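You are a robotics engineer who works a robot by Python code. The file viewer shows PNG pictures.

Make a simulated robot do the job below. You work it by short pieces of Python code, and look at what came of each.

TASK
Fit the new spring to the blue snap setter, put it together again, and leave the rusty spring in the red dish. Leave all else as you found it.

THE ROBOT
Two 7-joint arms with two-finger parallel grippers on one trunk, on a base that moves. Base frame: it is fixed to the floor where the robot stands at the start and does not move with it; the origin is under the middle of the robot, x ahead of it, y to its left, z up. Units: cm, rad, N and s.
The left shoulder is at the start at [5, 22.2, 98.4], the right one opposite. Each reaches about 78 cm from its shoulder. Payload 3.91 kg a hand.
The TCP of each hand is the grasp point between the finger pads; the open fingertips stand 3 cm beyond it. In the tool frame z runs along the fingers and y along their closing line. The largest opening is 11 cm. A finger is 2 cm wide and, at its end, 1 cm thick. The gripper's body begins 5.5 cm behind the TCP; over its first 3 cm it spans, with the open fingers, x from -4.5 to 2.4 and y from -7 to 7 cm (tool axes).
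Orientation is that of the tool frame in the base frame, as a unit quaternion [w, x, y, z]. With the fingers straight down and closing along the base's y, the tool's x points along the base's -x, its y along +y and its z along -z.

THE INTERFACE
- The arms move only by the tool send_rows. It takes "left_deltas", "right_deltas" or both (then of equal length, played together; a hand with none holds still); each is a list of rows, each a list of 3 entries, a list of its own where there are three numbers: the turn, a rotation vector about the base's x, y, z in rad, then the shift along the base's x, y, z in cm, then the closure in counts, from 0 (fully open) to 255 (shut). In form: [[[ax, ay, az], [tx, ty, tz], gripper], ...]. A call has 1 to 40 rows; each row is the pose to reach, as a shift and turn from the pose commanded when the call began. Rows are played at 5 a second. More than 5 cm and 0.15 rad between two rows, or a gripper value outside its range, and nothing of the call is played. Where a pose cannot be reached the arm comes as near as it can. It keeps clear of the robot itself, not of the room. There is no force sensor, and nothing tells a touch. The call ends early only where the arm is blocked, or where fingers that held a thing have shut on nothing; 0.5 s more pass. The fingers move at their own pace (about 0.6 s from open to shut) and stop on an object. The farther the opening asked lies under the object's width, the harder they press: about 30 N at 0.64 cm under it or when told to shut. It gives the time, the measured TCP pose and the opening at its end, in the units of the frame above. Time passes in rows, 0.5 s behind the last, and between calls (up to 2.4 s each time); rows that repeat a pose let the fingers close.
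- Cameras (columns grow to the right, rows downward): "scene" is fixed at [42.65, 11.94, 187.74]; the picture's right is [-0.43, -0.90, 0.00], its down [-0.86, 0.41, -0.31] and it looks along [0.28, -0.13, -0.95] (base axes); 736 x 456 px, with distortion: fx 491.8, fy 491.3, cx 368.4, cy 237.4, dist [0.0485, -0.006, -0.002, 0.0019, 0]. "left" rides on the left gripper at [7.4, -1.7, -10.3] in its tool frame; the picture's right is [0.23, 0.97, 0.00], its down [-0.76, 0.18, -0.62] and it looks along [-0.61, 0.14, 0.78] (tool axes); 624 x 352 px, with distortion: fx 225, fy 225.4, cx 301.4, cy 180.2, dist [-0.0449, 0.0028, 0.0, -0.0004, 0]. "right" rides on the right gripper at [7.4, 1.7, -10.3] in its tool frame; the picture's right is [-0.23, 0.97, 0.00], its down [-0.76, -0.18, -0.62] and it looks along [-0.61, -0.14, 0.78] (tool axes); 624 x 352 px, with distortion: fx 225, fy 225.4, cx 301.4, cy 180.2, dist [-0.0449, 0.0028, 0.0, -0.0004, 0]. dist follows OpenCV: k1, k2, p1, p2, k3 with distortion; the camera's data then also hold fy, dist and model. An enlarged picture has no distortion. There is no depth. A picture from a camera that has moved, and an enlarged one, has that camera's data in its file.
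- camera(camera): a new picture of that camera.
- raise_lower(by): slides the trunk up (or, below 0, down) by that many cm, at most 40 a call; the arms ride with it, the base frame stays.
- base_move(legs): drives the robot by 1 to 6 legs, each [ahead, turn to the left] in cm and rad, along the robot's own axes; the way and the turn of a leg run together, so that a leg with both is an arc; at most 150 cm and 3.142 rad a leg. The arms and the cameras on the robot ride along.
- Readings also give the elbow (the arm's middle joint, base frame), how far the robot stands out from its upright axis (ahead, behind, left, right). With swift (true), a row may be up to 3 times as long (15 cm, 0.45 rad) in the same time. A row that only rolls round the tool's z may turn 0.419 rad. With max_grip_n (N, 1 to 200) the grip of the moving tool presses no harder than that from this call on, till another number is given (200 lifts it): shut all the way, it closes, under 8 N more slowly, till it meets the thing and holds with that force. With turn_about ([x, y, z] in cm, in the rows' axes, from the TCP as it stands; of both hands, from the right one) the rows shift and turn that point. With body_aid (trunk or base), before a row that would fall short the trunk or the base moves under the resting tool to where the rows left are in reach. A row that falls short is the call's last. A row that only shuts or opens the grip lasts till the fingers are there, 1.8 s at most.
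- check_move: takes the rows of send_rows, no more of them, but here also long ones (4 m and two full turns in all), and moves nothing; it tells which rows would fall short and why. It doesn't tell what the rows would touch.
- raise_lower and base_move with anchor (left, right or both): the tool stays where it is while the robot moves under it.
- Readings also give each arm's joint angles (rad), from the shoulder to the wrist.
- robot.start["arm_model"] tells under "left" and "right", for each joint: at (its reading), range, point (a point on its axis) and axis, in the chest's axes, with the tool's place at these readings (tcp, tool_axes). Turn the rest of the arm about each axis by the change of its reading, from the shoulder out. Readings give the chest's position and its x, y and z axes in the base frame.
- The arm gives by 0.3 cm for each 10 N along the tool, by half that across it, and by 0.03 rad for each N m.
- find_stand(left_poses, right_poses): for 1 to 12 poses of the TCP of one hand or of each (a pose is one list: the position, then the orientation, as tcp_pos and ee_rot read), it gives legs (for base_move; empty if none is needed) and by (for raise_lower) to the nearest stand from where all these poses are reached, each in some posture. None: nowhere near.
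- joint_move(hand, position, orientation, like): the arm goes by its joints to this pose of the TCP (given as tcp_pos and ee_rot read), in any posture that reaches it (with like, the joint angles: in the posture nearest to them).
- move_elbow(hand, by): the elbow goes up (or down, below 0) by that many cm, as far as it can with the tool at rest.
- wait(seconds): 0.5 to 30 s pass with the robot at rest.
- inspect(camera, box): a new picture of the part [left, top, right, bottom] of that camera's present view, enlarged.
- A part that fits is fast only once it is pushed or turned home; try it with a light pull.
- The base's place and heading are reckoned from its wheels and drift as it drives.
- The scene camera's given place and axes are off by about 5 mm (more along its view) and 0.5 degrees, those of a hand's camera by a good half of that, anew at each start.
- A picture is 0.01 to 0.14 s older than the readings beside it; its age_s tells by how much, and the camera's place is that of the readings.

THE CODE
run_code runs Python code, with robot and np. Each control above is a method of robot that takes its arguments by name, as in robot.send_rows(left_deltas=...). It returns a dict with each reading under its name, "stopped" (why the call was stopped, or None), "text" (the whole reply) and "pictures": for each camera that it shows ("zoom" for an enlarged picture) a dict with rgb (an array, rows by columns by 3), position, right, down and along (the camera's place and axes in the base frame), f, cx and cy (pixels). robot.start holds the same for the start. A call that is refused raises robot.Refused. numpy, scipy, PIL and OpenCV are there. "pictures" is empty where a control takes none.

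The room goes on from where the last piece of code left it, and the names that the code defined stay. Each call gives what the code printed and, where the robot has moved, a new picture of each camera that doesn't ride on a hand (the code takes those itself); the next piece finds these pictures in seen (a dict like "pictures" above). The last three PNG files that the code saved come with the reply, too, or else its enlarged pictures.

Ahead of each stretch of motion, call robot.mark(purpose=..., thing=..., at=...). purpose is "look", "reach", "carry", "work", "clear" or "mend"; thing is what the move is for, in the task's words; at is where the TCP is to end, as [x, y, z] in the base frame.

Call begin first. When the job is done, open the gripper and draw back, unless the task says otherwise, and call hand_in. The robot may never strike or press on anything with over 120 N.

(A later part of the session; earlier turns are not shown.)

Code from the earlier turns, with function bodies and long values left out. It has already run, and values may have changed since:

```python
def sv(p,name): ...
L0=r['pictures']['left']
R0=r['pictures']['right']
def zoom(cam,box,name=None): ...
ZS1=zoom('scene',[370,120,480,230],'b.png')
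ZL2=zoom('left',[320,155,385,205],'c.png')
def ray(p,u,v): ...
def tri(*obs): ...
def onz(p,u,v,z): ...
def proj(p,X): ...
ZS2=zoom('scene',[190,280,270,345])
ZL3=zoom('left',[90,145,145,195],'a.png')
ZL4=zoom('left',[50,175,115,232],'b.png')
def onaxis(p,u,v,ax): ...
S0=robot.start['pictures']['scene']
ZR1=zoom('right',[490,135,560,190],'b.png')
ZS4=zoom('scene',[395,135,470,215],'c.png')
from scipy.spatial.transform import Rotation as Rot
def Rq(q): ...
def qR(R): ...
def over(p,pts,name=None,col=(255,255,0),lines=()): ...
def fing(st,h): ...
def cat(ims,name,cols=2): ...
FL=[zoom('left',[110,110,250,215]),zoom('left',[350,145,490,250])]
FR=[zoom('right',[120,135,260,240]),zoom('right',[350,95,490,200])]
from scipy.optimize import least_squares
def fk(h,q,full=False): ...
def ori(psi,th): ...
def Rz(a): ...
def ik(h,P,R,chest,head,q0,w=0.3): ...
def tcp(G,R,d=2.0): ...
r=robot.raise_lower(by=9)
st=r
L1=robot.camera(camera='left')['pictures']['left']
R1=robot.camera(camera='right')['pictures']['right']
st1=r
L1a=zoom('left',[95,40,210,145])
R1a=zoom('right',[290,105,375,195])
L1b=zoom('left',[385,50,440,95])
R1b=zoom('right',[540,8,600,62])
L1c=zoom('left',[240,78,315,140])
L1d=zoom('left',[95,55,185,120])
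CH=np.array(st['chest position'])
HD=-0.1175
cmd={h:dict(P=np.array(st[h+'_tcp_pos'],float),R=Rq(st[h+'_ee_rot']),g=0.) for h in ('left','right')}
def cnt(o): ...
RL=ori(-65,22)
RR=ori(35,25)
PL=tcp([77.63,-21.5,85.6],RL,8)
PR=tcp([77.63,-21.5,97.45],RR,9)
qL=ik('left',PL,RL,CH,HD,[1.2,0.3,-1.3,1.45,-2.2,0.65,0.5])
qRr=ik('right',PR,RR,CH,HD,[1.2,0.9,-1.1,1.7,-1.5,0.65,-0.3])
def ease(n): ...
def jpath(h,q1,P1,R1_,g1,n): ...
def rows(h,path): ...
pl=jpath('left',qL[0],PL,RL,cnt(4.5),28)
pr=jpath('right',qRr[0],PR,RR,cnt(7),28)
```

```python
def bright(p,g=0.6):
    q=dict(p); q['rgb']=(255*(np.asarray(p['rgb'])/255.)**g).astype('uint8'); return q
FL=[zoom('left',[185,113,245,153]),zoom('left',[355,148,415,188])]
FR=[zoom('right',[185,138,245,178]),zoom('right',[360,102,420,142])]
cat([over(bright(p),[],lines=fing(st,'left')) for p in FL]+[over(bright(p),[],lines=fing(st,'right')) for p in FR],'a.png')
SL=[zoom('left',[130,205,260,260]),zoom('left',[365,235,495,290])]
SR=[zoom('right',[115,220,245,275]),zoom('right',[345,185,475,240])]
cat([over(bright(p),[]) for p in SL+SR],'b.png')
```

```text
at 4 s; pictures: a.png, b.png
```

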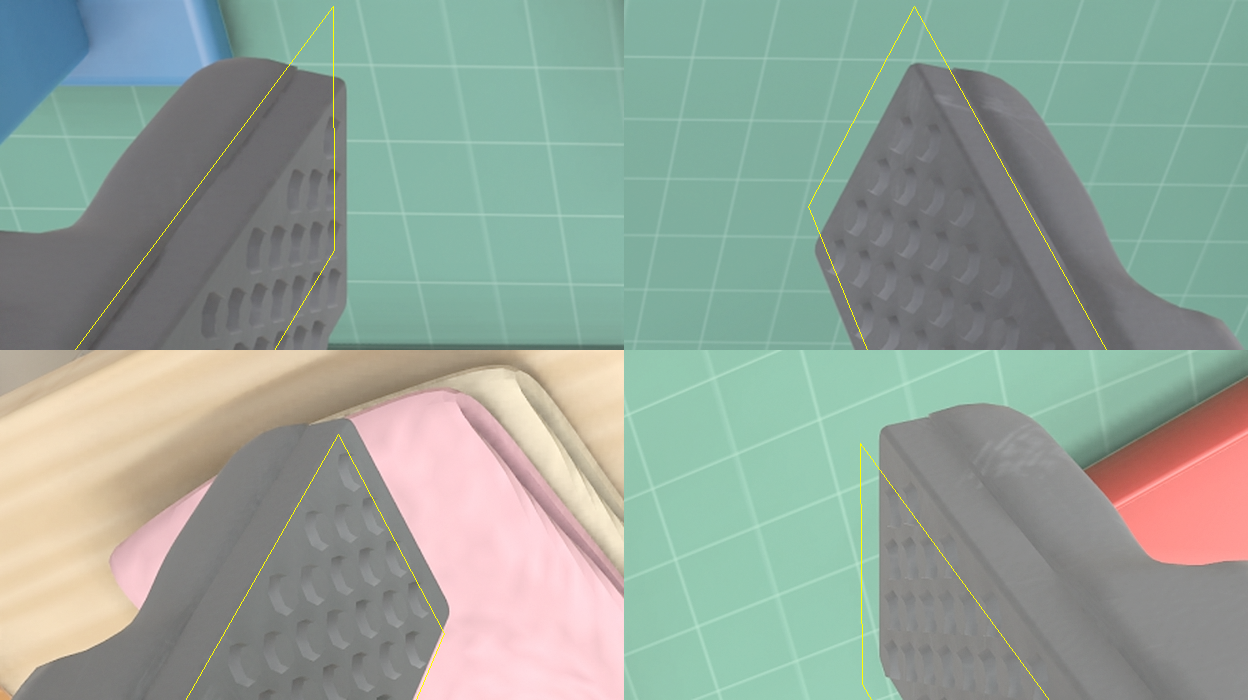

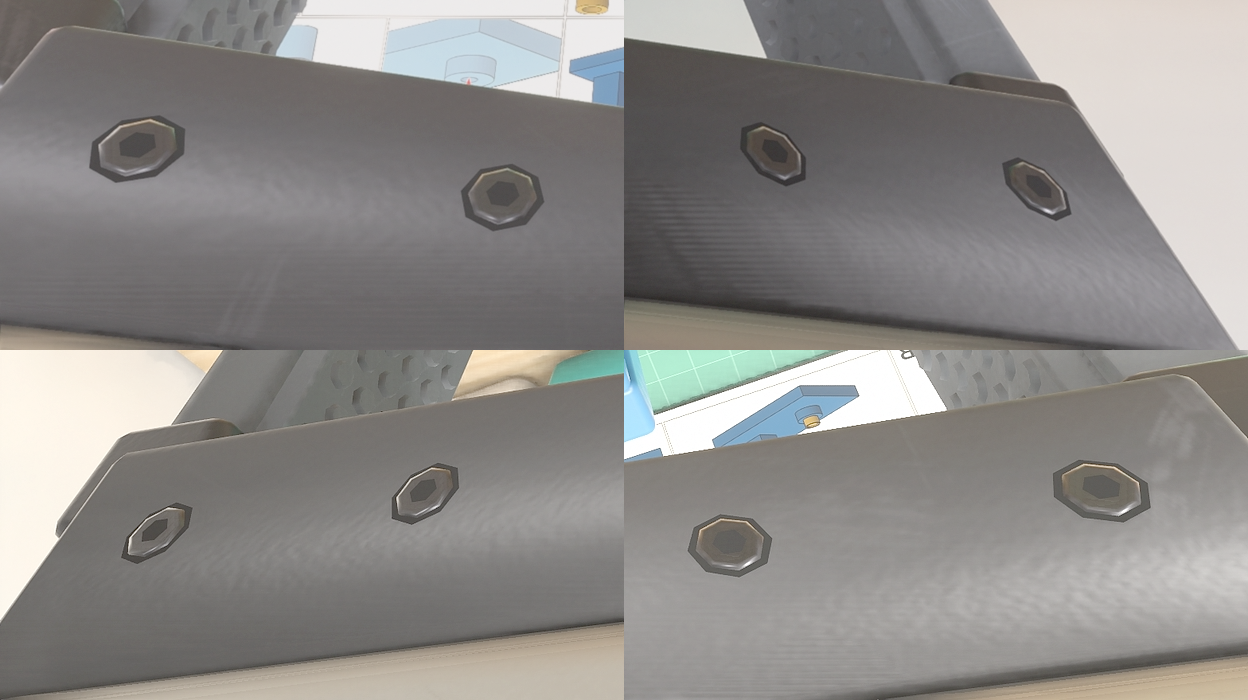

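```python
def camR(p):
    M=np.stack([p['right'],p['down'],p['along']],1); U,_,V=np.linalg.svd(M); return U@V
def intool(p,s,h):
    P=np.array(s[h+'_tcp_pos']); R=Rq(s[h+'_ee_rot']); q=dict(p)
    q['position']=R.T@(p['position']-P)
    for k in ('right','down','along'): q[k]=R.T@p[k]
    return q
for p,h in ((FL[0],'left'),(FR[0],'right')):
    q=intool(p,st1,h); print(q['position'].round(2),camR(q).T.round(3))
for p,h in ((L0,'left'),(R0,'right')):
    q=intool(p,robot.start,h); print(q['position'].round(2),camR(q).T.round(3))
```

```text
[  7.33  -1.7  -10.25] [[ 0.227  0.974 -0.002]
 [-0.762  0.176 -0.623]
 [-0.606  0.143  0.782]]
[  7.3    1.85 -10.41] [[-0.227  0.974 -0.001]
 [-0.762 -0.178 -0.623]
 [-0.607 -0.141  0.782]]
[  7.28  -1.8  -10.15] [[ 0.228  0.974 -0.   ]
 [-0.762  0.178 -0.623]
 [-0.606  0.142  0.782]]
[  7.37   1.86 -10.2 ] [[-0.226  0.974  0.001]
 [-0.763 -0.176 -0.622]
 [-0.606 -0.141  0.783]]
at 4 s; pictures: none, as the robot has not moved
```

```python
def orth(M):
    U,_,V=np.linalg.svd(M); return U@V
NOM={h:(np.array([7.37,-s*1.73,-10.28]),orth(np.array([[s*0.227,0.974,0],[-0.762,s*0.177,-0.623],[-0.606,s*0.1415,0.782]]).T)) for h,s in (('left',1),('right',-1))}
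def toolpose(p,s,h):
    R=orth(Rq(s[h+'_ee_rot'])+camR(p)@NOM[h][1].T); P=(np.array(s[h+'_tcp_pos'])+p['position']-R@NOM[h][0])/2
    return P,R
def setcam(p,pos,M):
    q=dict(p); q['position']=pos; q['right'],q['down'],q['along']=M[:,0],M[:,1],M[:,2]; return q
def ex(v): return Rot.from_rotvec(v).as_matrix()
def handcam(p,h,c,P=np.zeros(3),R=np.eye(3)):
    return setcam(p,P+R@(NOM[h][0]+c[:3]),R@ex(c[3:])@NOM[h][1])
# gripper observations: (pic,hand,kind,sx/idx,sy,opening,u,v)
GO=[(FL[0],'left','tip',1,-1,11,346,78),(FL[0],'left','tip',-1,-1,11,346,310),(FL[1],'left','tip',1,1,11,912-624,62),(FL[1],'left','tip',-1,1,11,813-624,248),
(FR[0],'right','tip',1,-1,11,348,416-350),(FR[0],'right','tip',-1,-1,11,451,610-350),(FR[1],'right','tip',1,1,11,879-624,426-350),(FR[1],'right','tip',-1,1,11,880-624,666-350),
(SL[0],'left','scr',1,-1,0,137.5,149),(SL[0],'left','scr',0,-1,0,502.5,197.5),(SL[1],'left','scr',0,1,0,773-624,153.5),(SL[1],'left','scr',1,1,0,1037-624,188.5),
(SR[0],'right','scr',1,-1,0,156.5,533-350),(SR[0],'right','scr',0,-1,0,425,493-350),(SR[1],'right','scr',0,1,0,730-624,545.5-350),(SR[1],'right','scr',1,1,0,1102-624,491-350)]
POSE={'L0':('left',0)+toolpose(L0,robot.start,'left'),'R0':('right',0)+toolpose(R0,robot.start,'right'),'L1':('left',1)+toolpose(L1,st1,'left'),'R1':('right',1)+toolpose(R1,st1,'right')}
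OB=[('ld','L0',ZL3,367,138),('ld','S',ZS4,369,313),('ld','L1',L1d,1073-624,115),('ld','R1',R1a,286,131),
('kn','L0',ZL4,218,268),('kn','S',ZS4,427,122),('kn','L1',L1d,802-624,247),('kn','R1',R1a,314,298),
('sp','L0',ZL2,319,241),('sp','S',ZS2,318,208),('sp','L1',L1b,358,216),('sp','R1',R1b,386,197),('sp','R0',ZR1,367,249),
('b1','L0',ZL2,210,122),('b1','S',ZS2,484,217),('b1','L1',L1b,198,118),('b1','R1',R1b,780-624,189),('b1','R0',ZR1,185,178),
('b2','L0',ZL2,376,95),('b2','S',ZS2,358,359),('b2','L1',L1b,404,46),('b2','R1',R1b,990-624,44),('b2','R0',ZR1,365,99),
('b3','L0',ZL2,384,216),('b3','S',ZS2,226,245),('b3','L1',L1b,404,246),('b3','R0',ZR1,379,198),
('b4','L0',ZL2,230,243),('b4','S',ZS2,350,104),('b4','L1',L1b,211,308),('b4','R1',R1b,809-624,317),('b4','R0',ZR1,207,271),
('m1','S',S0,522,202),('m1','L0',L0,35,98),('m1','L1',L1,71,7),('m1','R1',R1,863-624,116),
('m2','S',S0,185,401),('m2','L0',L0,428,143),('m2','R0',R0,608,99),('m2','L1',L1,501,14),
('m3','S',S0,88,192),('m3','R1',R1,1210-624,164),('m3','R0',R0,535,247)]
def BA(verbose=True):
    global CAL,PT,SC,DP
    names=sorted({o[0] for o in OB}); pk=list(POSE)
    X0=[tri(*[(o[2],o[3],o[4]) for o in OB if o[0]==n])[0] for n in names]
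    x0=np.r_[np.zeros(21),[1,3,2.4,2.5,4.5,-6],np.ravel(X0),np.zeros(6*len(pk))]
    def un(x): return {'left':x[:6],'right':x[6:12]},x[12:18],x[18:21],x[21:27],dict(zip(names,x[27:27+3*len(names)].reshape(-1,3))),dict(zip(pk,x[27+3*len(names):].reshape(-1,6)))
    def f(x):
        c,sc,dr,g,pt,dp=un(x); res=[]
        for p,h,k,a,sy,o,u,v in GO:
            X=[a*g[0],sy*o/2,g[1]] if k=='tip' else [g[2],sy*g[3+a],g[5]]
            res+=list((proj(handcam(p,h,c[h]),X)-[u,v])/p['f']/(0.0012 if k=='tip' else 0.001))
        D=Rz(dr[2]); d=np.r_[dr[:2],0]
        for n,k,p,u,v in OB:
            if k=='S': q=setcam(p,D@(p['position']+sc[:3])+d,D@ex(sc[3:])@camR(p))
            else:
                h,e,P,R=POSE[k]; P=P+dp[k][:3]; R=ex(dp[k][3:])@R
                if e==0: P=D@P+d; R=D@R
                q=handcam(p,h,c[h],P,R)
            sg=(1.0 if p.get('dist') is not None else 2.0)
            res+=list((proj(q,pt[n])-[u,v])/sg)
        for h in c: res+=list(c[h][:3]/0.25)+list(c[h][3:]/0.005)
        res+=list(sc[:3]/0.6)+list(sc[3:]/0.008)+list(dr/[0.5,0.5,0.01])+[(g[1]-3)/0.1]
        for k in dp: res+=list(dp[k][:3]/0.045)+list(dp[k][3:]/0.001)
        return np.array(res)
    s=least_squares(f,x0,loss='soft_l1',f_scale=2,x_scale='jac'); c,sc,dr,g,pt,dp=un(s.x); CAL=c; PT=pt; SC=(sc,dr); DP=dp
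    sd=np.sqrt(np.diag(np.linalg.inv(s.jac.T@s.jac)))
    if verbose:
        print('rms',np.sqrt(np.mean(s.fun**2)),'max',np.abs(s.fun).max(),np.abs(s.fun).argmax()); print({h:c[h].round(4) for h in c},sd[:12].round(4)); print(sc.round(4),dr.round(4),g.round(3))
        for i,n in enumerate(names): print(n,pt[n].round(2),sd[27+3*i:30+3*i].round(2))
def scenecam(p):
    sc,dr=SC; D=Rz(dr[2]); return setcam(p,D@(p['position']+sc[:3])+np.r_[dr[:2],0],D@ex(sc[3:])@camR(p))
BA()
```

```text
rms 0.4283460306587758 max 1.3944546711334111 122
{'left': array([ 0.2943, -0.0732,  0.1229, -0.0024,  0.007 ,  0.0062]), 'right': array([-0.1926,  0.0411, -0.1186,  0.0036, -0.0016, -0.002 ])} [0.0367 0.0206 0.0897 0.001  0.0027 0.0012 0.0379 0.0185 0.0893 0.001
 0.0027 0.001 ]
[-5.655e-01 -3.387e-01  3.790e-01 -3.000e-04 -9.000e-04 -5.100e-03] [-0.0512  0.404  -0.0046] [ 0.969  3.009  2.291  2.483  4.53  -6.272]
b1 [70.67 28.38 77.27] [0.13 0.18 0.3 ]
b2 [68.17 33.68 77.37] [0.13 0.2  0.31]
b3 [73.45 36.18 77.36] [0.14 0.22 0.32]
b4 [75.99 30.9  77.3 ] [0.14 0.2  0.32]
kn [ 77.42 -22.5   97.12] [0.12 0.1  0.19]
ld [ 77.42 -22.47  79.96] [0.15 0.12 0.28]
m1 [ 66.49 -42.07  75.27] [0.2  0.38 0.5 ]
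m2 [58.6  47.36 76.08] [0.18 0.36 0.43]
m3 [114.42  52.03  76.8 ] [0.52 0.5  0.59]
sp [72.08 32.3  81.32] [0.13 0.2  0.29]
at 4 s; pictures: none, as the robot has not moved
```

```python
def cal(p,k):
    if k=='S': return scenecam(p)
    h,e,P,R=POSE[k]
    if k in DP: P=P+DP[k][:3]; R=ex(DP[k][3:])@R
    if e==0: D=Rz(SC[1][2]); P=D@P+np.r_[SC[1][:2],0]; R=D@R
    return handcam(p,h,CAL[h],P,R)
AX=np.array([77.42,-22.48])
for nm,p,pts in [('lowdie top',ZL3,[(336,125),(398,151)]),('lowdie bot',ZL3,[(352,108),(414,134)]),
 ('updie bot',ZL3,[(268,177),(338,213)]),('updie top',ZL3,[(221,217),(294,253)]),('rod',ZL3,[(238,226),(279,247)]),('guide bot',ZL3,[(160,237),(277,300)]),('guide top',ZL4,[(342,80),(452,136)]),('lip',ZL4,[(335,95),(432,145)]),('collar',ZL4,[(257,176),(344,218)]),('knob low',ZL4,[(172,195),(342,272)]),('knob up',ZL4,[(135,232),(303,305)]),('spring',ZL4,[(333,121),(397,157)])]:
    a=np.array([onaxis(cal(p,'L0'),u,v,AX) for u,v in pts]); print(nm,a[:,0].mean().round(2),'dia',np.ptp(a[:,1]).round(2),'off',a[:,1].mean().round(2))
PL=tcp([*AX,84.4],RL,7.5); PR=tcp([*AX,96.45],RR,8.5)
qL=ik('left',PL,RL,CH,HD,qL[0]); qRr=ik('right',PR,RR,CH,HD,qRr[0]); print(PL,qL,PR,qRr)
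pl=jpath('left',qL[0],PL,RL,cnt(4.2),28); pr=jpath('right',qRr[0],PR,RR,cnt(6.2),28)
print(robot.check_move(left_deltas=rows('left',pl),right_deltas=rows('right',pr))['text'])
for a,b in list(zip(pl,pr))[::3]:
    cl=a[0]+a[1]@NOM['left'][0]; cr=b[0]+b[1]@NOM['right'][0]; print(cl.round(1),cr.round(1),np.linalg.norm(cl-cr).round(1))
```

```text
lowdie top 79.96 dia 1.78 off 0.02
lowdie bot 78.99 dia 1.81 off -0.03
updie bot 83.24 dia 2.05 off 0.02
updie top 85.36 dia 2.04 off 0.0
rod 85.38 dia 1.16 off 0.04
guide bot 87.07 dia 3.27 off -0.01
guide top 90.1 dia 3.32 off 0.0
lip 90.7 dia 2.91 off -0.02
collar 94.19 dia 2.39 off 0.04
knob low 95.79 dia 4.43 off 0.03
knob up 97.16 dia 4.2 off 0.05
spring 91.56 dia 1.95 off 0.03
[ 74.48116378 -16.17764539  87.20954945] (array([ 0.93,  0.32, -1.13,  1.55, -2.22,  0.54,  0.04]), 0.0, array([54., 25., 91.])) [ 71.10956705 -26.89861272 100.04225522] (array([ 1.06,  1.17, -0.94,  1.99, -1.71,  0.65,  0.03]), 0.0, array([ 33., -52., 102.]))
every row is in reach
[ 63.2   5.7 131.9] [ 49.7 -19.  130.4] 28.2
[ 63.2   3.8 130. ] [ 50.4 -19.2 129.4] 26.3
[6.370e+01 1.000e-01 1.258e+02] [ 52.4 -19.5 127.3] 22.7
[ 64.7  -4.  121. ] [ 55.3 -20.4 125. ] 19.3
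[ 66.   -7.  116.7] [ 58.4 -21.9 122.7] 17.7
[ 67.7  -9.  112.7] [ 61.3 -24.  120.3] 18.1
[ 69.7  -9.8 108.4] [ 63.8 -26.7 117.5] 20.1
[ 71.6  -9.7 103.4] [ 65.7 -29.5 114.3] 23.4
[72.8 -9.4 99.4] [ 66.7 -31.3 111.9] 26.0
[73.2 -9.3 97.9] [ 67.  -31.9 111.1] 26.8
at 4 s; pictures: scene
```

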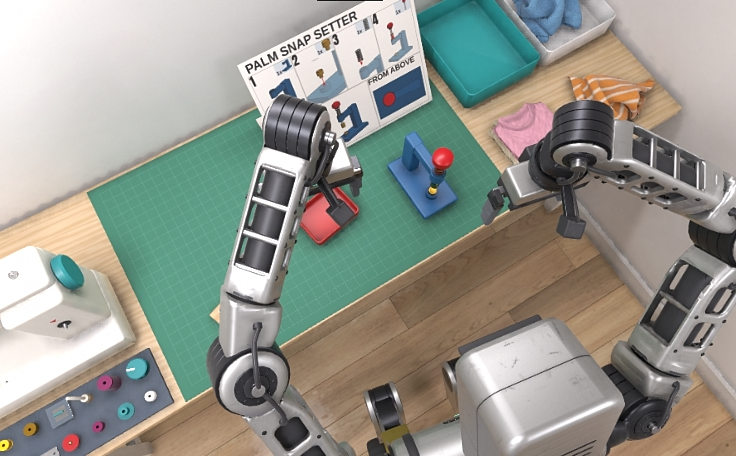

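```python
def send(left=None,right=None,**kw):
    global st
    a={}
    if left: a['left_deltas']=rows('left',left)
    if right: a['right_deltas']=rows('right',right)
    r=robot.send_rows(**a,**kw); st=r
    for h,p in (('left',left),('right',right)):
        if p: cmd[h]=dict(P=np.array(p[-1][0]),R=np.array(p[-1][1]),g=p[-1][2])
        print(h,'pos',r[h+'_tcp_pos'],'err',(np.array(r[h+'_tcp_pos'])-cmd[h]['P']).round(2),Rot.from_matrix(Rq(r[h+'_ee_rot'])@cmd[h]['R'].T).as_rotvec().round(3),'open',r[h+'_opening'],'q',r[h+'_joint angles'],'elbow',r[h+'_elbow'])
    print('stopped',r['stopped'],'t',r['time'],'chest',r['chest position'],list(r['pictures']))
    if r['stopped']: print(r['text'])
    return r
PIC={}
def snap(h,k):
    p=robot.camera(camera=h)['pictures'][h]; POSE[k]=(h,1)+toolpose(p,st,h); PIC[k]=p; return p
robot.mark(purpose='reach',thing='upper die and red knob of the snap setter',at=[float(x) for x in PL])
send(pl,pr)
cat([over(snap('left','L2'),[]),over(snap('right','R2'),[])],'a.png')
```

```text
left pos [74.36, -16.19, 87.39] err [-0.12 -0.01  0.18] [-0.     0.003 -0.003] open 4.38 q [1.791, 0.18, -2.335, 1.546, -0.841, -0.335, -0.344] elbow [58.67, 20.83, 112.38]
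right pos [71.11, -26.83, 100.27] err [0.   0.07 0.23] [-0.003 -0.004 -0.004] open 6.29 q [2.094, 1.178, -2.162, 1.995, -1.515, 0.265, 0.082] elbow [33.02, -52.04, 112.5]
stopped None t 9.7 chest [22.0, -1.1, 107.45] []
at 10 s; pictures: scene, a.png
```

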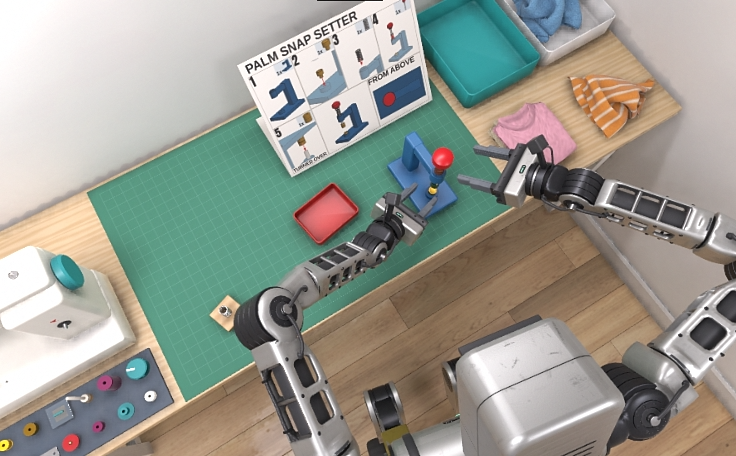

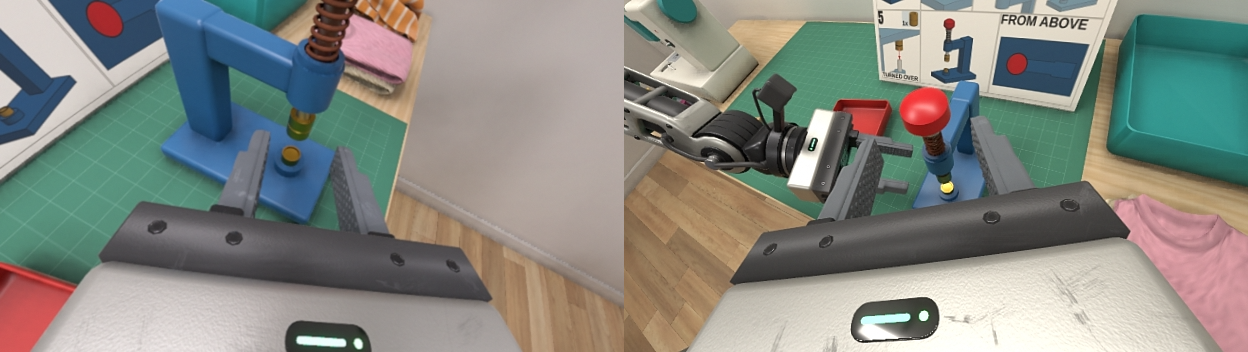

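```python
def circ(c,r,R=np.eye(3),n=48): return [np.array(c,float)+R@np.array([r*np.cos(a),r*np.sin(a),0]) for a in np.linspace(0,2*np.pi,n+1)]
MOD=[(79.96,0.89),(83.24,1.02),(85.36,1.02),(87.07,1.64),(90.7,1.45),(94.19,1.2),(95.79,2.2),(97.16,2.1)]
def model(ax=None,M=None):
    ax=AX if ax is None else ax
    return [circ([*ax,z],r) for z,r in (M or MOD)]
def fing2(k,o):
    h,e,P,R=POSE[k]
    if k in DP: P=P+DP[k][:3]; R=ex(DP[k][3:])@R
    return [[P+R@np.array([x,s*o/2,z]) for x,z in [(.97,0),(.97,3),(-.97,3),(-.97,0)]] for s in (-1,1)]
L2a=zoom('left',[240,100,365,180]); L2b=zoom('left',[260,0,385,115]); R2a=zoom('right',[235,82,365,150]); R2b=zoom('right',[270,130,370,205]); st2=st
cat([over(cal(bright(p,.8),k),[],lines=model()+fing2(k,o)) for p,k,o in ((L2a,'L2',4.38),(L2b,'L2',4.38),(R2a,'R2',6.29),(R2b,'R2',6.29))],'a.png')
cat([over(bright(p,.8),[]) for p in (L2a,L2b,R2a,R2b)],'b.png')
zoom('right',[250,0,480,105],'c.png');
```

```text
at 10 s; pictures: a.png, b.png, c.png
```

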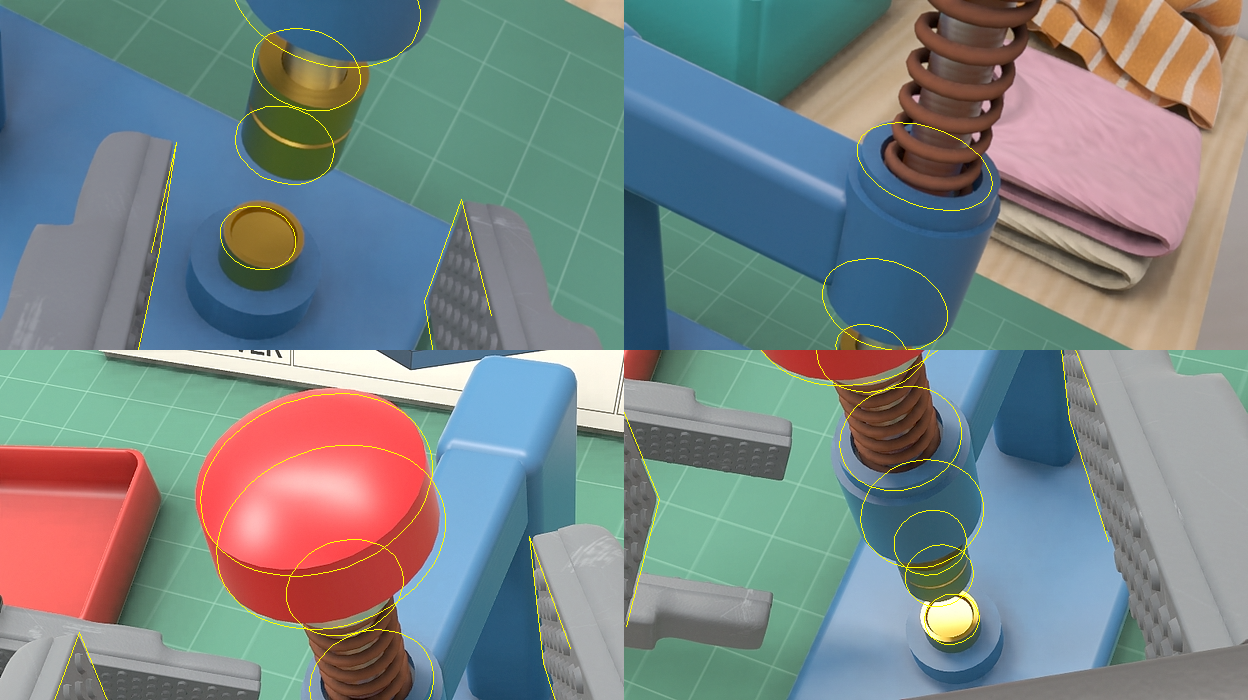

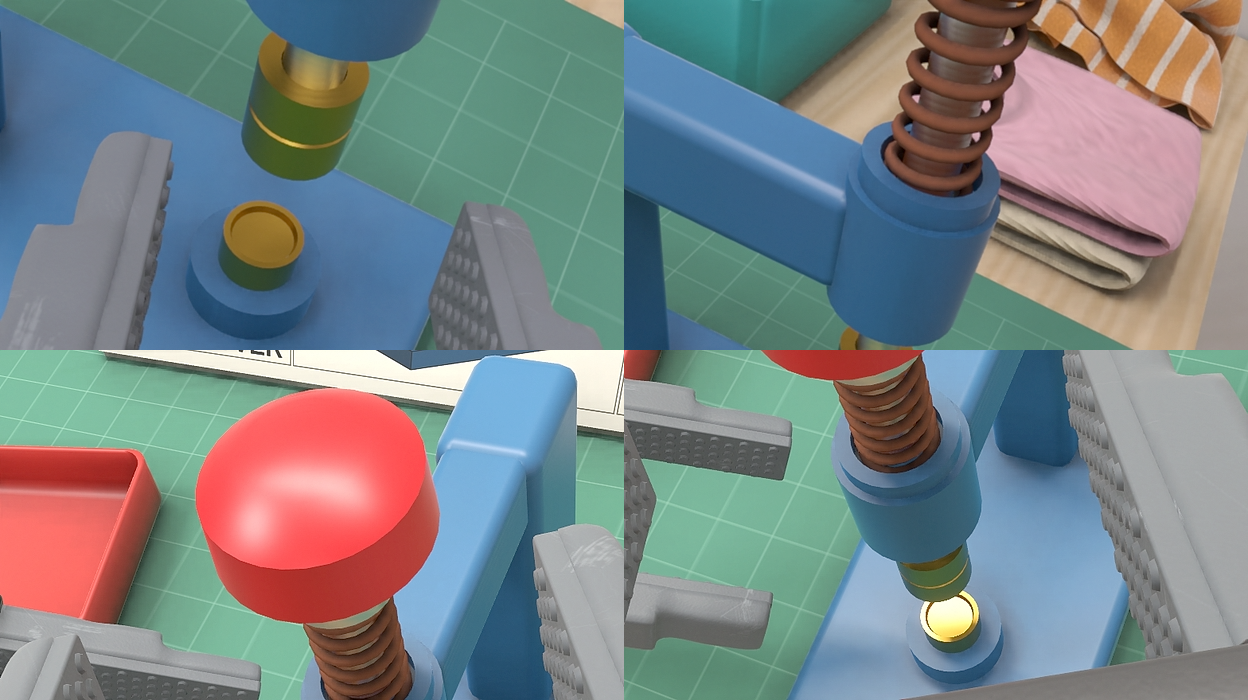

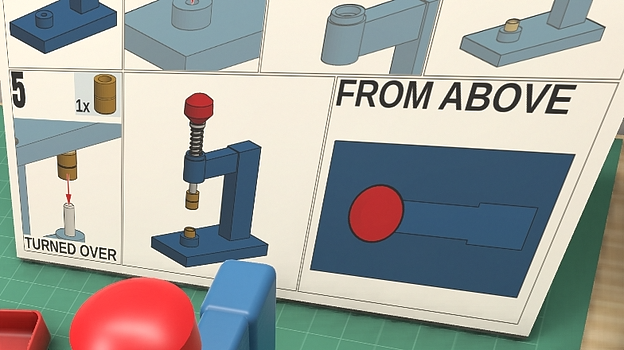

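```python
OB+=[('ld','L2',L2a,263,234.3),('ld','R2',R2b,950-624,617.5-350)]
BA()
def pose(k):
    h,e,P,R=POSE[k]
    if k in DP: P=P+DP[k][:3]; R=ex(DP[k][3:])@R
    return P,R
def fitc(p,pts,z=None,r=None,x0=None):
    # horizontal circle from image points; give z or r
    def f(x):
        zz=z if z is not None else x[2]; rr=r if r is not None else x[2]
        return [np.linalg.norm(onz(p,u,v,zz)[:2]-x[:2])-rr for u,v in pts]
    s=least_squares(f,x0 if x0 is not None else [*AX,1.0]); return s.x.round(3),np.abs(s.fun).max().round(3)
print('die top',fitc(cal(L2a,'L2'),[(258,57),(266,82),(290,101),(325,109),(355,100),(368,78),(271,35)],z=85.4))
print('lowdie',fitc(cal(L2a,'L2'),[(223,230),(260,201),(304,238),(266,268),(235,255),(293,213)],z=80.0))
print('lip',fitc(cal(L2b,'L2'),[(862-624,148),(880-624,183),(920-624,205),(960-624,210),(992-624,198),(1000-624,180),(885-624,124)],z=90.7))
print('lip in',fitc(cal(L2b,'L2'),[(882-624,152),(897-624,178),(925-624,193),(955-624,196),(978-624,188),(983-624,173),(892-624,136)],z=90.7))
print('knob up',fitc(cal(R2a,'R2'),[(196,494-350),(210,540-350),(250,565-350),(300,569-350),(360,553-350),(410,512-350),(428,465-350)],z=97.16))
print('knob low',fitc(cal(R2a,'R2'),[(218,583-350),(250,613-350),(305,623-350),(370,608-350),(420,567-350),(439,520-350)],z=95.79))
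print(pose('L2')[0],cmd['left']['P'],pose('R2')[0],cmd['right']['P'])
for k,h in (('L2','left'),('R2','right')): print(Rot.from_matrix(pose(k)[1]@cmd[h]['R'].T).as_rotvec().round(4))
```

```text
rms 0.4148912026475408 max 1.357684276209462 126
{'left': array([ 0.2989, -0.0647,  0.0886, -0.002 ,  0.0068,  0.0066]), 'right': array([-0.1877,  0.0376, -0.1506,  0.0034, -0.002 , -0.002 ])} [0.0258 0.018  0.0789 0.0008 0.0018 0.0011 0.0261 0.0171 0.0791 0.0009
 0.0018 0.0009]
[-0.5452 -0.3387  0.3296 -0.0006 -0.0006 -0.0054] [-0.0221  0.3995 -0.0049] [ 0.969  2.976  2.302  2.479  4.522 -6.312]
b1 [70.65 28.29 77.4 ] [0.1  0.14 0.23]
b2 [68.17 33.59 77.5 ] [0.1  0.17 0.23]
b3 [73.43 36.08 77.49] [0.11 0.18 0.25]
b4 [75.97 30.81 77.43] [0.11 0.16 0.24]
kn [ 77.37 -22.49  97.22] [0.09 0.09 0.11]
ld [ 77.36 -22.46  80.12] [0.05 0.06 0.1 ]
m1 [ 66.45 -42.03  75.43] [0.16 0.36 0.45]
m2 [58.62 47.25 76.2 ] [0.16 0.33 0.39]
m3 [114.3   51.86  76.97] [0.48 0.45 0.5 ]
sp [72.07 32.21 81.44] [0.1  0.16 0.21]
die top (array([ 77.344, -22.539,   1.035]), np.float64(0.01))
lowdie (array([ 77.362, -22.594,   0.956]), np.float64(0.022))
lip (array([ 77.348, -22.578,   1.488]), np.float64(0.026))
lip in (array([ 77.343, -22.634,   1.098]), np.float64(0.027))
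knob up (array([ 77.497, -22.327,   2.121]), np.float64(0.02))
knob low (array([ 77.489, -22.255,   2.246]), np.float64(0.02))
[ 74.32847226 -16.16629993  87.34128203] [ 74.48116378 -16.17764539  87.20954945] [ 71.06301182 -26.79789798 100.27550882] [ 71.10956705 -26.89861272 100.04225522]
[ 0.0001  0.0032 -0.003 ]
[-0.0038 -0.0036 -0.0026]
at 10 s; pictures: none, as the robot has not moved
```

```python
for k,h in (('L2','left'),('R2','right')):
    cmd[h]['P'],cmd[h]['R']=pose(k)
AX=np.array([77.35,-22.46])
def line(h,P1=None,R1_=None,g1=None,n=6,c=None):
    c=c or cmd[h]; P1=c['P'] if P1 is None else np.array(P1,float); R1_=c['R'] if R1_ is None else R1_; g1=c['g'] if g1 is None else g1
    w=Rot.from_matrix(R1_@c['R'].T).as_rotvec()
    return [(c['P']+(P1-c['P'])*s,ex(w*s)@c['R'],c['g']+(g1-c['g'])*s) for s in ease(n)]
def end(p): return dict(P=p[-1][0],R=p[-1][1],g=p[-1][2])
DL=1.8; DR=1.5
PLd=tcp([77.32,-22.47,84.7],RL,DL); PRk=tcp([77.38,-22.43,96.15],RR,DR)
robot.mark(purpose='reach',thing='upper die and red knob of the snap setter',at=[float(x) for x in PLd])
send(line('left',PLd,RL,n=7),line('right',PRk,RR,n=7))
snap('left','L3'); snap('right','R3')
MOD=[(80.12,0.93),(83.38,1.02),(85.5,1.02),(87.2,1.64),(90.8,1.47),(95.6,2.24),(97.0,2.12)]
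L3a=zoom('left',[225,90,385,225]); R3a=zoom('right',[220,90,390,215]); S3=zoom('scene',[385,125,495,225])
cat([over(cal(bright(p,.8),k),[],lines=model()+fing2(k,o)) for p,k,o in ((L3a,'L3',st['left_opening']),(R3a,'R3',st['right_opening']))]+[over(bright(p,.8),[]) for p in (L3a,R3a)],'a.png')
sv(S3,'b.png')
```

```text
left pos [76.76, -20.87, 85.32] err [ 0.15  0.09 -0.05] [-0.     0.003 -0.003] open 4.38 q [1.606, 0.079, -2.178, 1.262, -0.918, -0.19, -0.367] elbow [59.15, 17.71, 107.14]
right pos [76.19, -23.29, 96.6] err [-0.08 -0.08 -0.18] [0.002 0.004 0.001] open 6.29 q [1.848, 0.972, -2.019, 1.817, -1.77, 0.202, 0.326] elbow [39.35, -49.21, 111.57]
stopped None t 11.7 chest [21.98, -1.12, 107.44] []
at 12 s; pictures: scene, a.png, b.png
```

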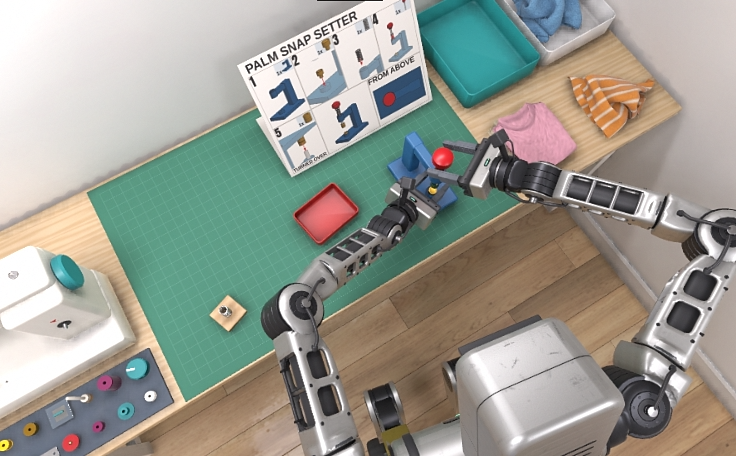

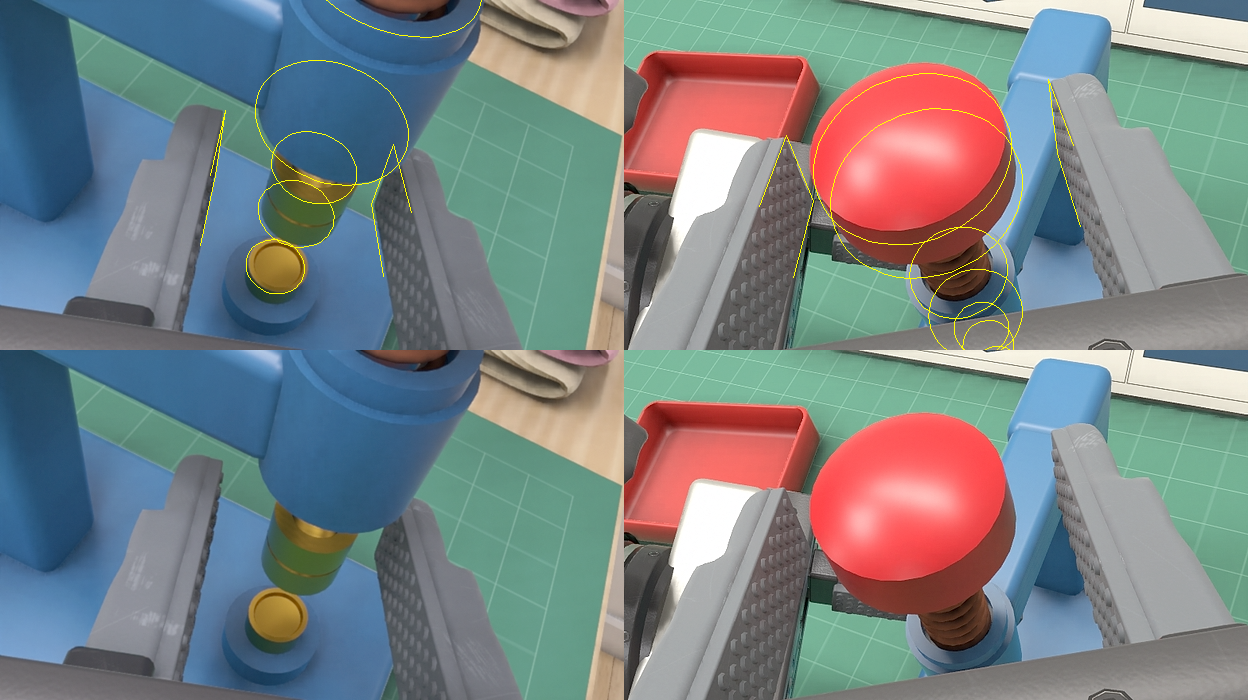

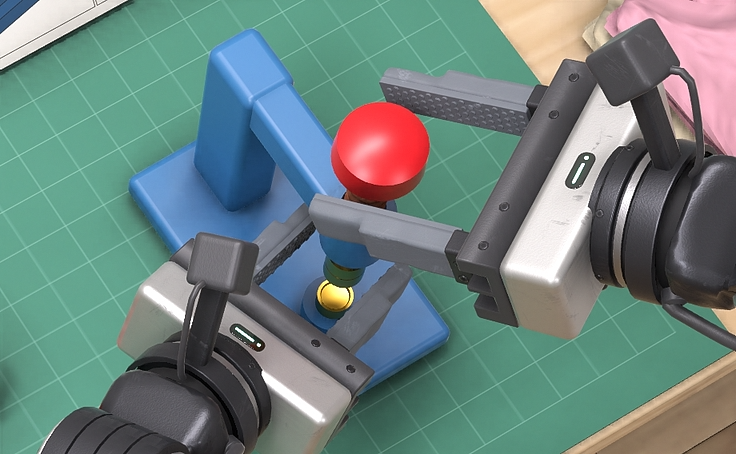

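```python
def totool(k,X):
    P,R=pose(k); return (R.T@(np.array(X)-P)).round(3)
a=fitc(cal(R3a,'R3'),[(811-624,515-350),(822-624,552-350),(850-624,574-350),(893-624,581-350),(945-624,565-350),(985-624,532-350),(1005-624,485-350)],r=2.12,x0=[*AX,97]); print(a,totool('R3',a[0]-[0,0,0.7]))
a=fitc(cal(R3a,'R3'),[(836-624,582-350),(862-624,607-350),(905-624,615-350),(955-624,600-350),(997-624,566-350),(1016-624,520-350)],r=2.24,x0=[*AX,95.6]); print(a,totool('R3',a[0]+[0,0,0.7]))
a=fitc(cal(L3a,'L3'),[(262,558-350),(270,580-350),(295,595-350),(320,592-350),(335,577-350)],r=1.03,x0=[*AX,83.4]); print(a,totool('L3',a[0]+[0,0,1.05]))
a=fitc(cal(L3a,'L3'),[(275,507-350),(281,530-350),(305,549-350),(332,552-350),(352,540-350)],r=1.03,x0=[*AX,85.4]); print(a,totool('L3',a[0]-[0,0,1.05]))
a=fitc(cal(L3a,'L3'),[(248,612-350),(275,588-350),(308,616-350),(280,642-350)],r=0.93,x0=[*AX,80]); print(a,totool('L3',a[0]))
OB+=[('ld','L3',L3a,278,615-350)]
BA()
```

```text
(array([ 77.579, -22.16 ,  96.973]), np.float64(0.044)) [ 0.39  -0.177  1.7  ]
(array([ 77.424, -22.288,  96.057]), np.float64(0.045)) [ 0.743 -0.163  1.313]
(array([ 77.328, -22.696,  83.139]), np.float64(0.008)) [-0.289  0.205  2.039]
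(array([ 77.368, -22.773,  85.158]), np.float64(0.009)) [-0.332  0.201  2.149]
(array([ 77.289, -22.433,  80.369]), np.float64(0.009)) [-3.924  0.118  3.24 ]
rms 0.40445095747820153 max 1.3937557138265144 128
{'left': array([ 0.2971, -0.0631,  0.075 , -0.0019,  0.007 ,  0.0067]), 'right': array([-0.1895,  0.0374, -0.1636,  0.0034, -0.0019, -0.002 ])} [0.0258 0.0179 0.0752 0.0008 0.0018 0.0011 0.0261 0.0171 0.0755 0.0009
 0.0018 0.0009]
[-5.392e-01 -3.342e-01  3.354e-01 -7.000e-04 -5.000e-04 -5.400e-03] [-0.0226  0.4038 -0.005 ] [ 0.969  2.965  2.302  2.478  4.521 -6.326]
b1 [70.64 28.28 77.42] [0.1  0.14 0.22]
b2 [68.16 33.57 77.52] [0.1  0.17 0.23]
b3 [73.42 36.06 77.51] [0.11 0.18 0.25]
b4 [75.96 30.79 77.45] [0.11 0.16 0.23]
kn [ 77.36 -22.5   97.24] [0.09 0.09 0.11]
ld [ 77.34 -22.47  80.14] [0.05 0.05 0.1 ]
m1 [ 66.43 -42.03  75.46] [0.16 0.36 0.45]
m2 [58.61 47.23 76.22] [0.16 0.33 0.39]
m3 [114.28  51.84  76.99] [0.48 0.44 0.5 ]
sp [72.06 32.19 81.46] [0.1  0.16 0.21]
at 12 s; pictures: none, as the robot has not moved
```

```python
PLd=cmd['left']['P']+0.17*RL[:,1]; PRk=cmd['right']['P']-0.16*RR[:,1]+[0,0,0.12]
robot.mark(purpose='reach',thing='upper die and red knob of the snap setter',at=[float(x) for x in PLd])
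gl=[cnt(3.8),cnt(3.2),cnt(2.6),cnt(2.0),255]; gr=[cnt(5.8),cnt(5.3),cnt(4.8),cnt(4.3),255]
send([(PLd,RL,g) for g in gl],[(PRk,RR,g) for g in gr])
snap('left','L4'); snap('right','R4')
L4a=zoom('left',[225,90,385,225]); R4a=zoom('right',[220,90,390,215]); S4=zoom('scene',[385,125,495,225])
cat([over(cal(bright(p,.8),k),[],lines=model()+fing2(k,o)) for p,k,o in ((L4a,'L4',st['left_opening']),(R4a,'R4',st['right_opening']))]+[over(bright(p,.8),[]) for p in (L4a,R4a)],'a.png')
sv(S4,'b.png')
```

```text
left pos [76.66, -21.04, 85.5] err [ 0.2  -0.01  0.13] [-0.001  0.    -0.005] open 1.99 q [1.616, 0.072, -2.19, 1.267, -0.902, -0.201, -0.372] elbow [58.97, 17.3, 107.44]
right pos [76.18, -23.23, 96.82] err [ 0.01 -0.15 -0.08] [0.002 0.004 0.001] open 4.22 q [1.843, 0.976, -2.007, 1.824, -1.798, 0.211, 0.353] elbow [39.03, -49.25, 111.34]
stopped None t 13.8 chest [21.99, -1.12, 107.44] []
at 14 s; pictures: scene, a.png, b.png
```

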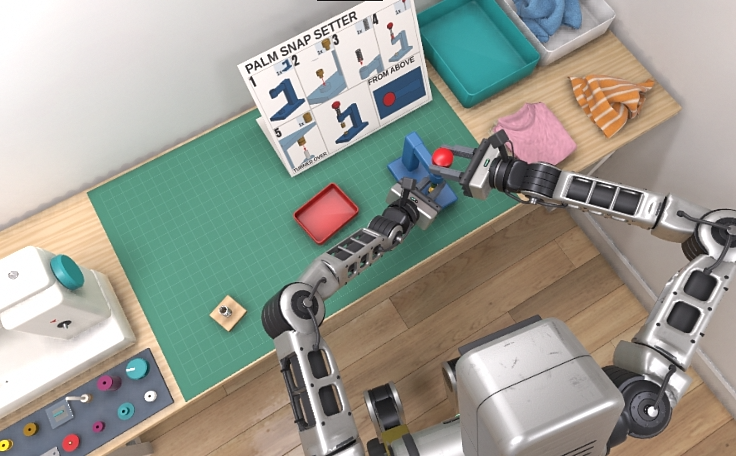

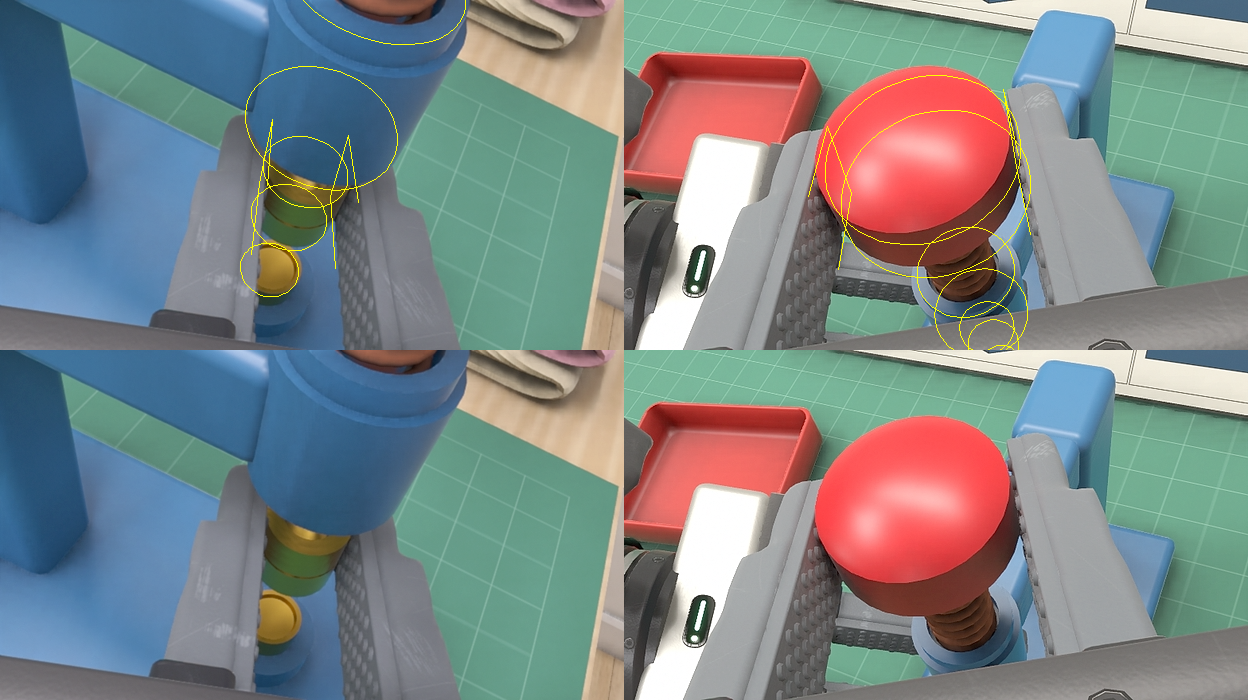

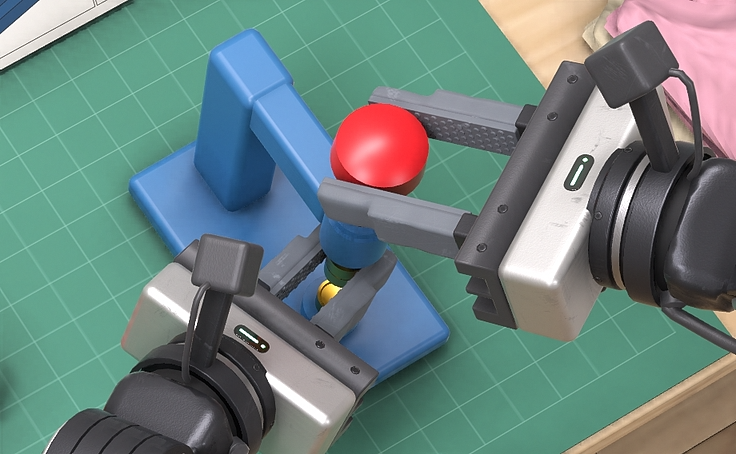

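```python
robot.mark(purpose='work',thing='upper die, pulled off the plunger',at=[float(x) for x in PLd-[0,0,3.2]])
send(line('left',PLd-[0,0,1.1],n=6))
def look(n,lb=[225,90,385,225],rb=[220,90,390,215],sb=[385,125,495,225],M=None):
    out={}
    snap('left','L%s'%n); snap('right','R%s'%n)
    a=zoom('left',lb); b=zoom('right',rb); s=zoom('scene',sb)
    Z['L%s'%n]=a; Z['R%s'%n]=b; Z['S%s'%n]=s
    cat([over(cal(bright(p,.8),k),[],lines=model(M=M)+fing2(k,o)) for p,k,o in ((a,'L%s'%n,st['left_opening']),(b,'R%s'%n,st['right_opening']))]+[over(bright(p,.8),[]) for p in (a,b)],'a.png')
    sv(s,'b.png'); CM[n]={h:dict(cmd[h]) for h in cmd}
Z={}; CM={}
look(5)
```

```text
left pos [76.5, -20.94, 84.32] err [0.04 0.09 0.05] [ 0.001  0.    -0.003] open 1.99 q [1.583, 0.07, -2.185, 1.253, -0.92, -0.206, -0.377] elbow [59.01, 17.4, 107.01]
right pos [76.19, -23.22, 96.82] err [ 0.02 -0.14 -0.08] [0.002 0.004 0.001] open 4.22 q [1.843, 0.976, -2.007, 1.824, -1.798, 0.209, 0.354] elbow [39.03, -49.25, 111.34]
stopped None t 15.2 chest [21.99, -1.12, 107.44] []
at 15 s; pictures: scene, a.png, b.png
```

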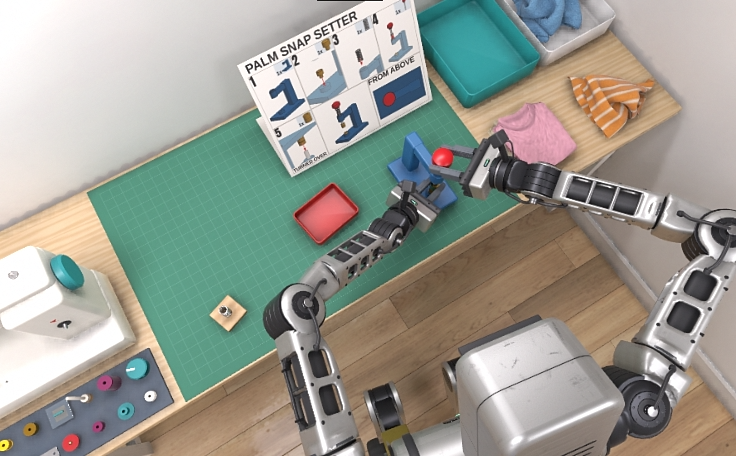

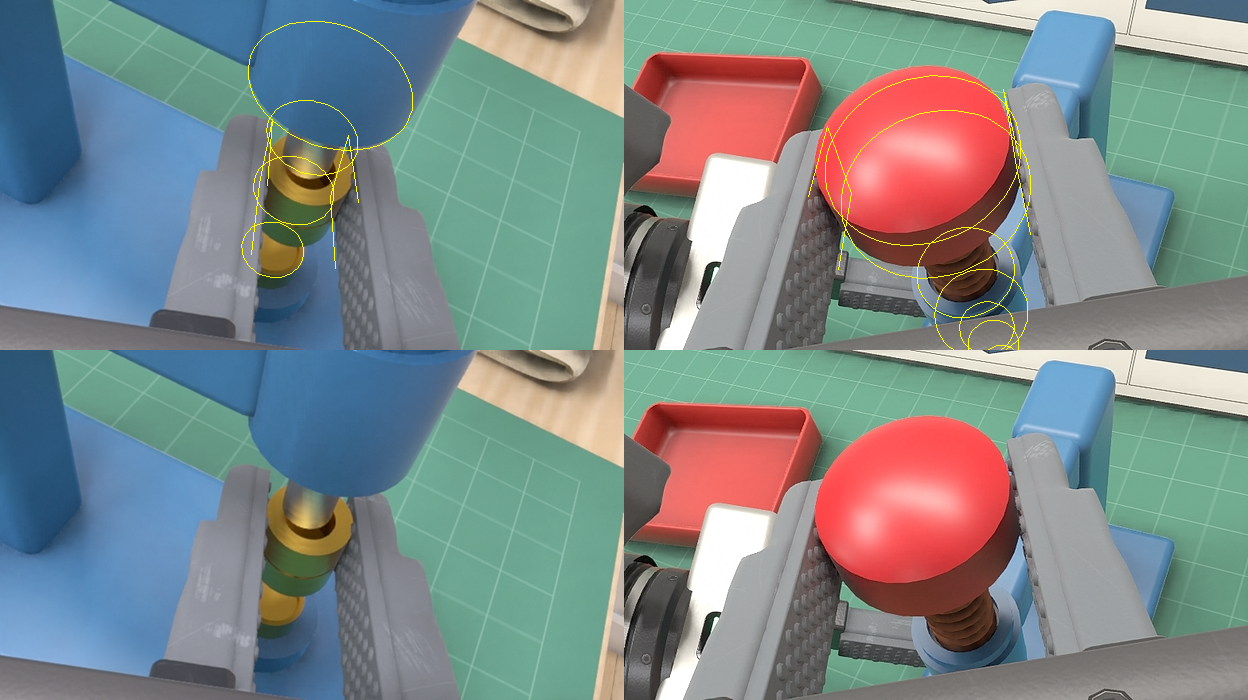

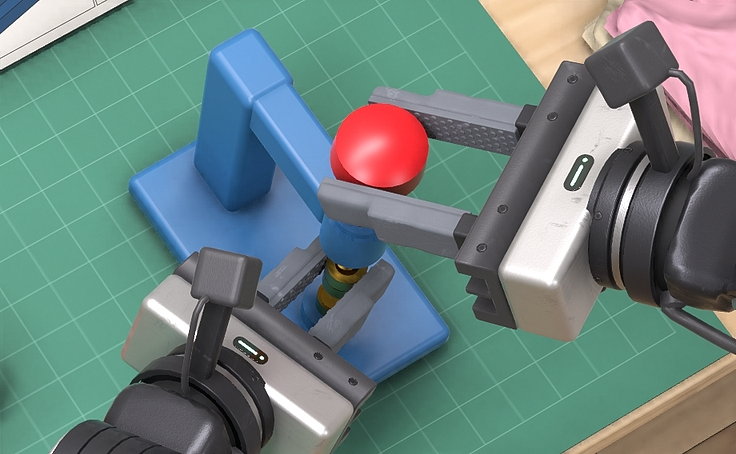

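```python
def fitz(p,pts,ax=None,x0=(85,1.0)):
    # circle on the axis (free sideways offset): z, r, sideways
    ax=AX if ax is None else np.array(ax); d=ax-p['position'][:2]; d=d/np.linalg.norm(d); n=np.array([d[1],-d[0]])
    s=least_squares(lambda x:[np.linalg.norm(onz(p,u,v,x[0])[:2]-ax-x[2]*n)-x[1] for u,v in pts],[*x0,0]); return s.x.round(3),np.abs(s.fun).max().round(3)
q=cal(L2a,'L2')
print('die top',fitz(q,[(258,57),(266,82),(290,101),(325,109),(355,100),(368,78),(271,35)]))
print('die bot',fitz(q,[(242,137),(250,160),(270,175),(298,180),(325,174),(339,157)]))
print('lowdie',fitz(q,[(223,230),(260,201),(304,238),(266,268),(235,255),(293,213)]))
q=cal(L2b,'L2')
print('lip',fitz(q,[(862-624,148),(880-624,183),(920-624,205),(960-624,210),(992-624,198),(1000-624,180),(885-624,124)],x0=(90,1.4)))
print('lip in',fitz(q,[(882-624,152),(897-624,178),(925-624,193),(955-624,196),(978-624,188),(983-624,173),(892-624,136)],x0=(90,1.1)))
print('guide top',fitz(q,[(846-624,178),(866-624,210),(910-624,233),(950-624,238),(985-624,226),(997-624,208)],x0=(90,1.6)))
print('guide bot',fitz(q,[(828-624,293),(845-624,324),(880-624,343),(915-624,344),(945-624,330),(954-624,315)],x0=(87,1.6)))
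L5b=zoom('left',[270,132,340,205],'a.png'); S5b=zoom('scene',[415,170,455,205],'b.png')
```

```text
die top (array([8.5476e+01, 1.0300e+00, 4.0000e-02]), np.float64(0.01))
die bot (array([8.3399e+01, 1.0150e+00, 2.7000e-02]), np.float64(0.027))
lowdie (array([98.282, 13.661, -0.263]), np.float64(0.0))
lip (array([9.077e+01, 1.477e+00, 4.900e-02]), np.float64(0.025))
lip in (array([9.0798e+01, 1.0850e+00, 7.0000e-02]), np.float64(0.026))
guide top (array([ 9.0268e+01,  1.6750e+00, -2.4000e-02]), np.float64(0.028))
guide bot (array([8.7281e+01, 1.6380e+00, 2.0000e-02]), np.float64(0.04))
at 15 s; pictures: a.png, b.png
```

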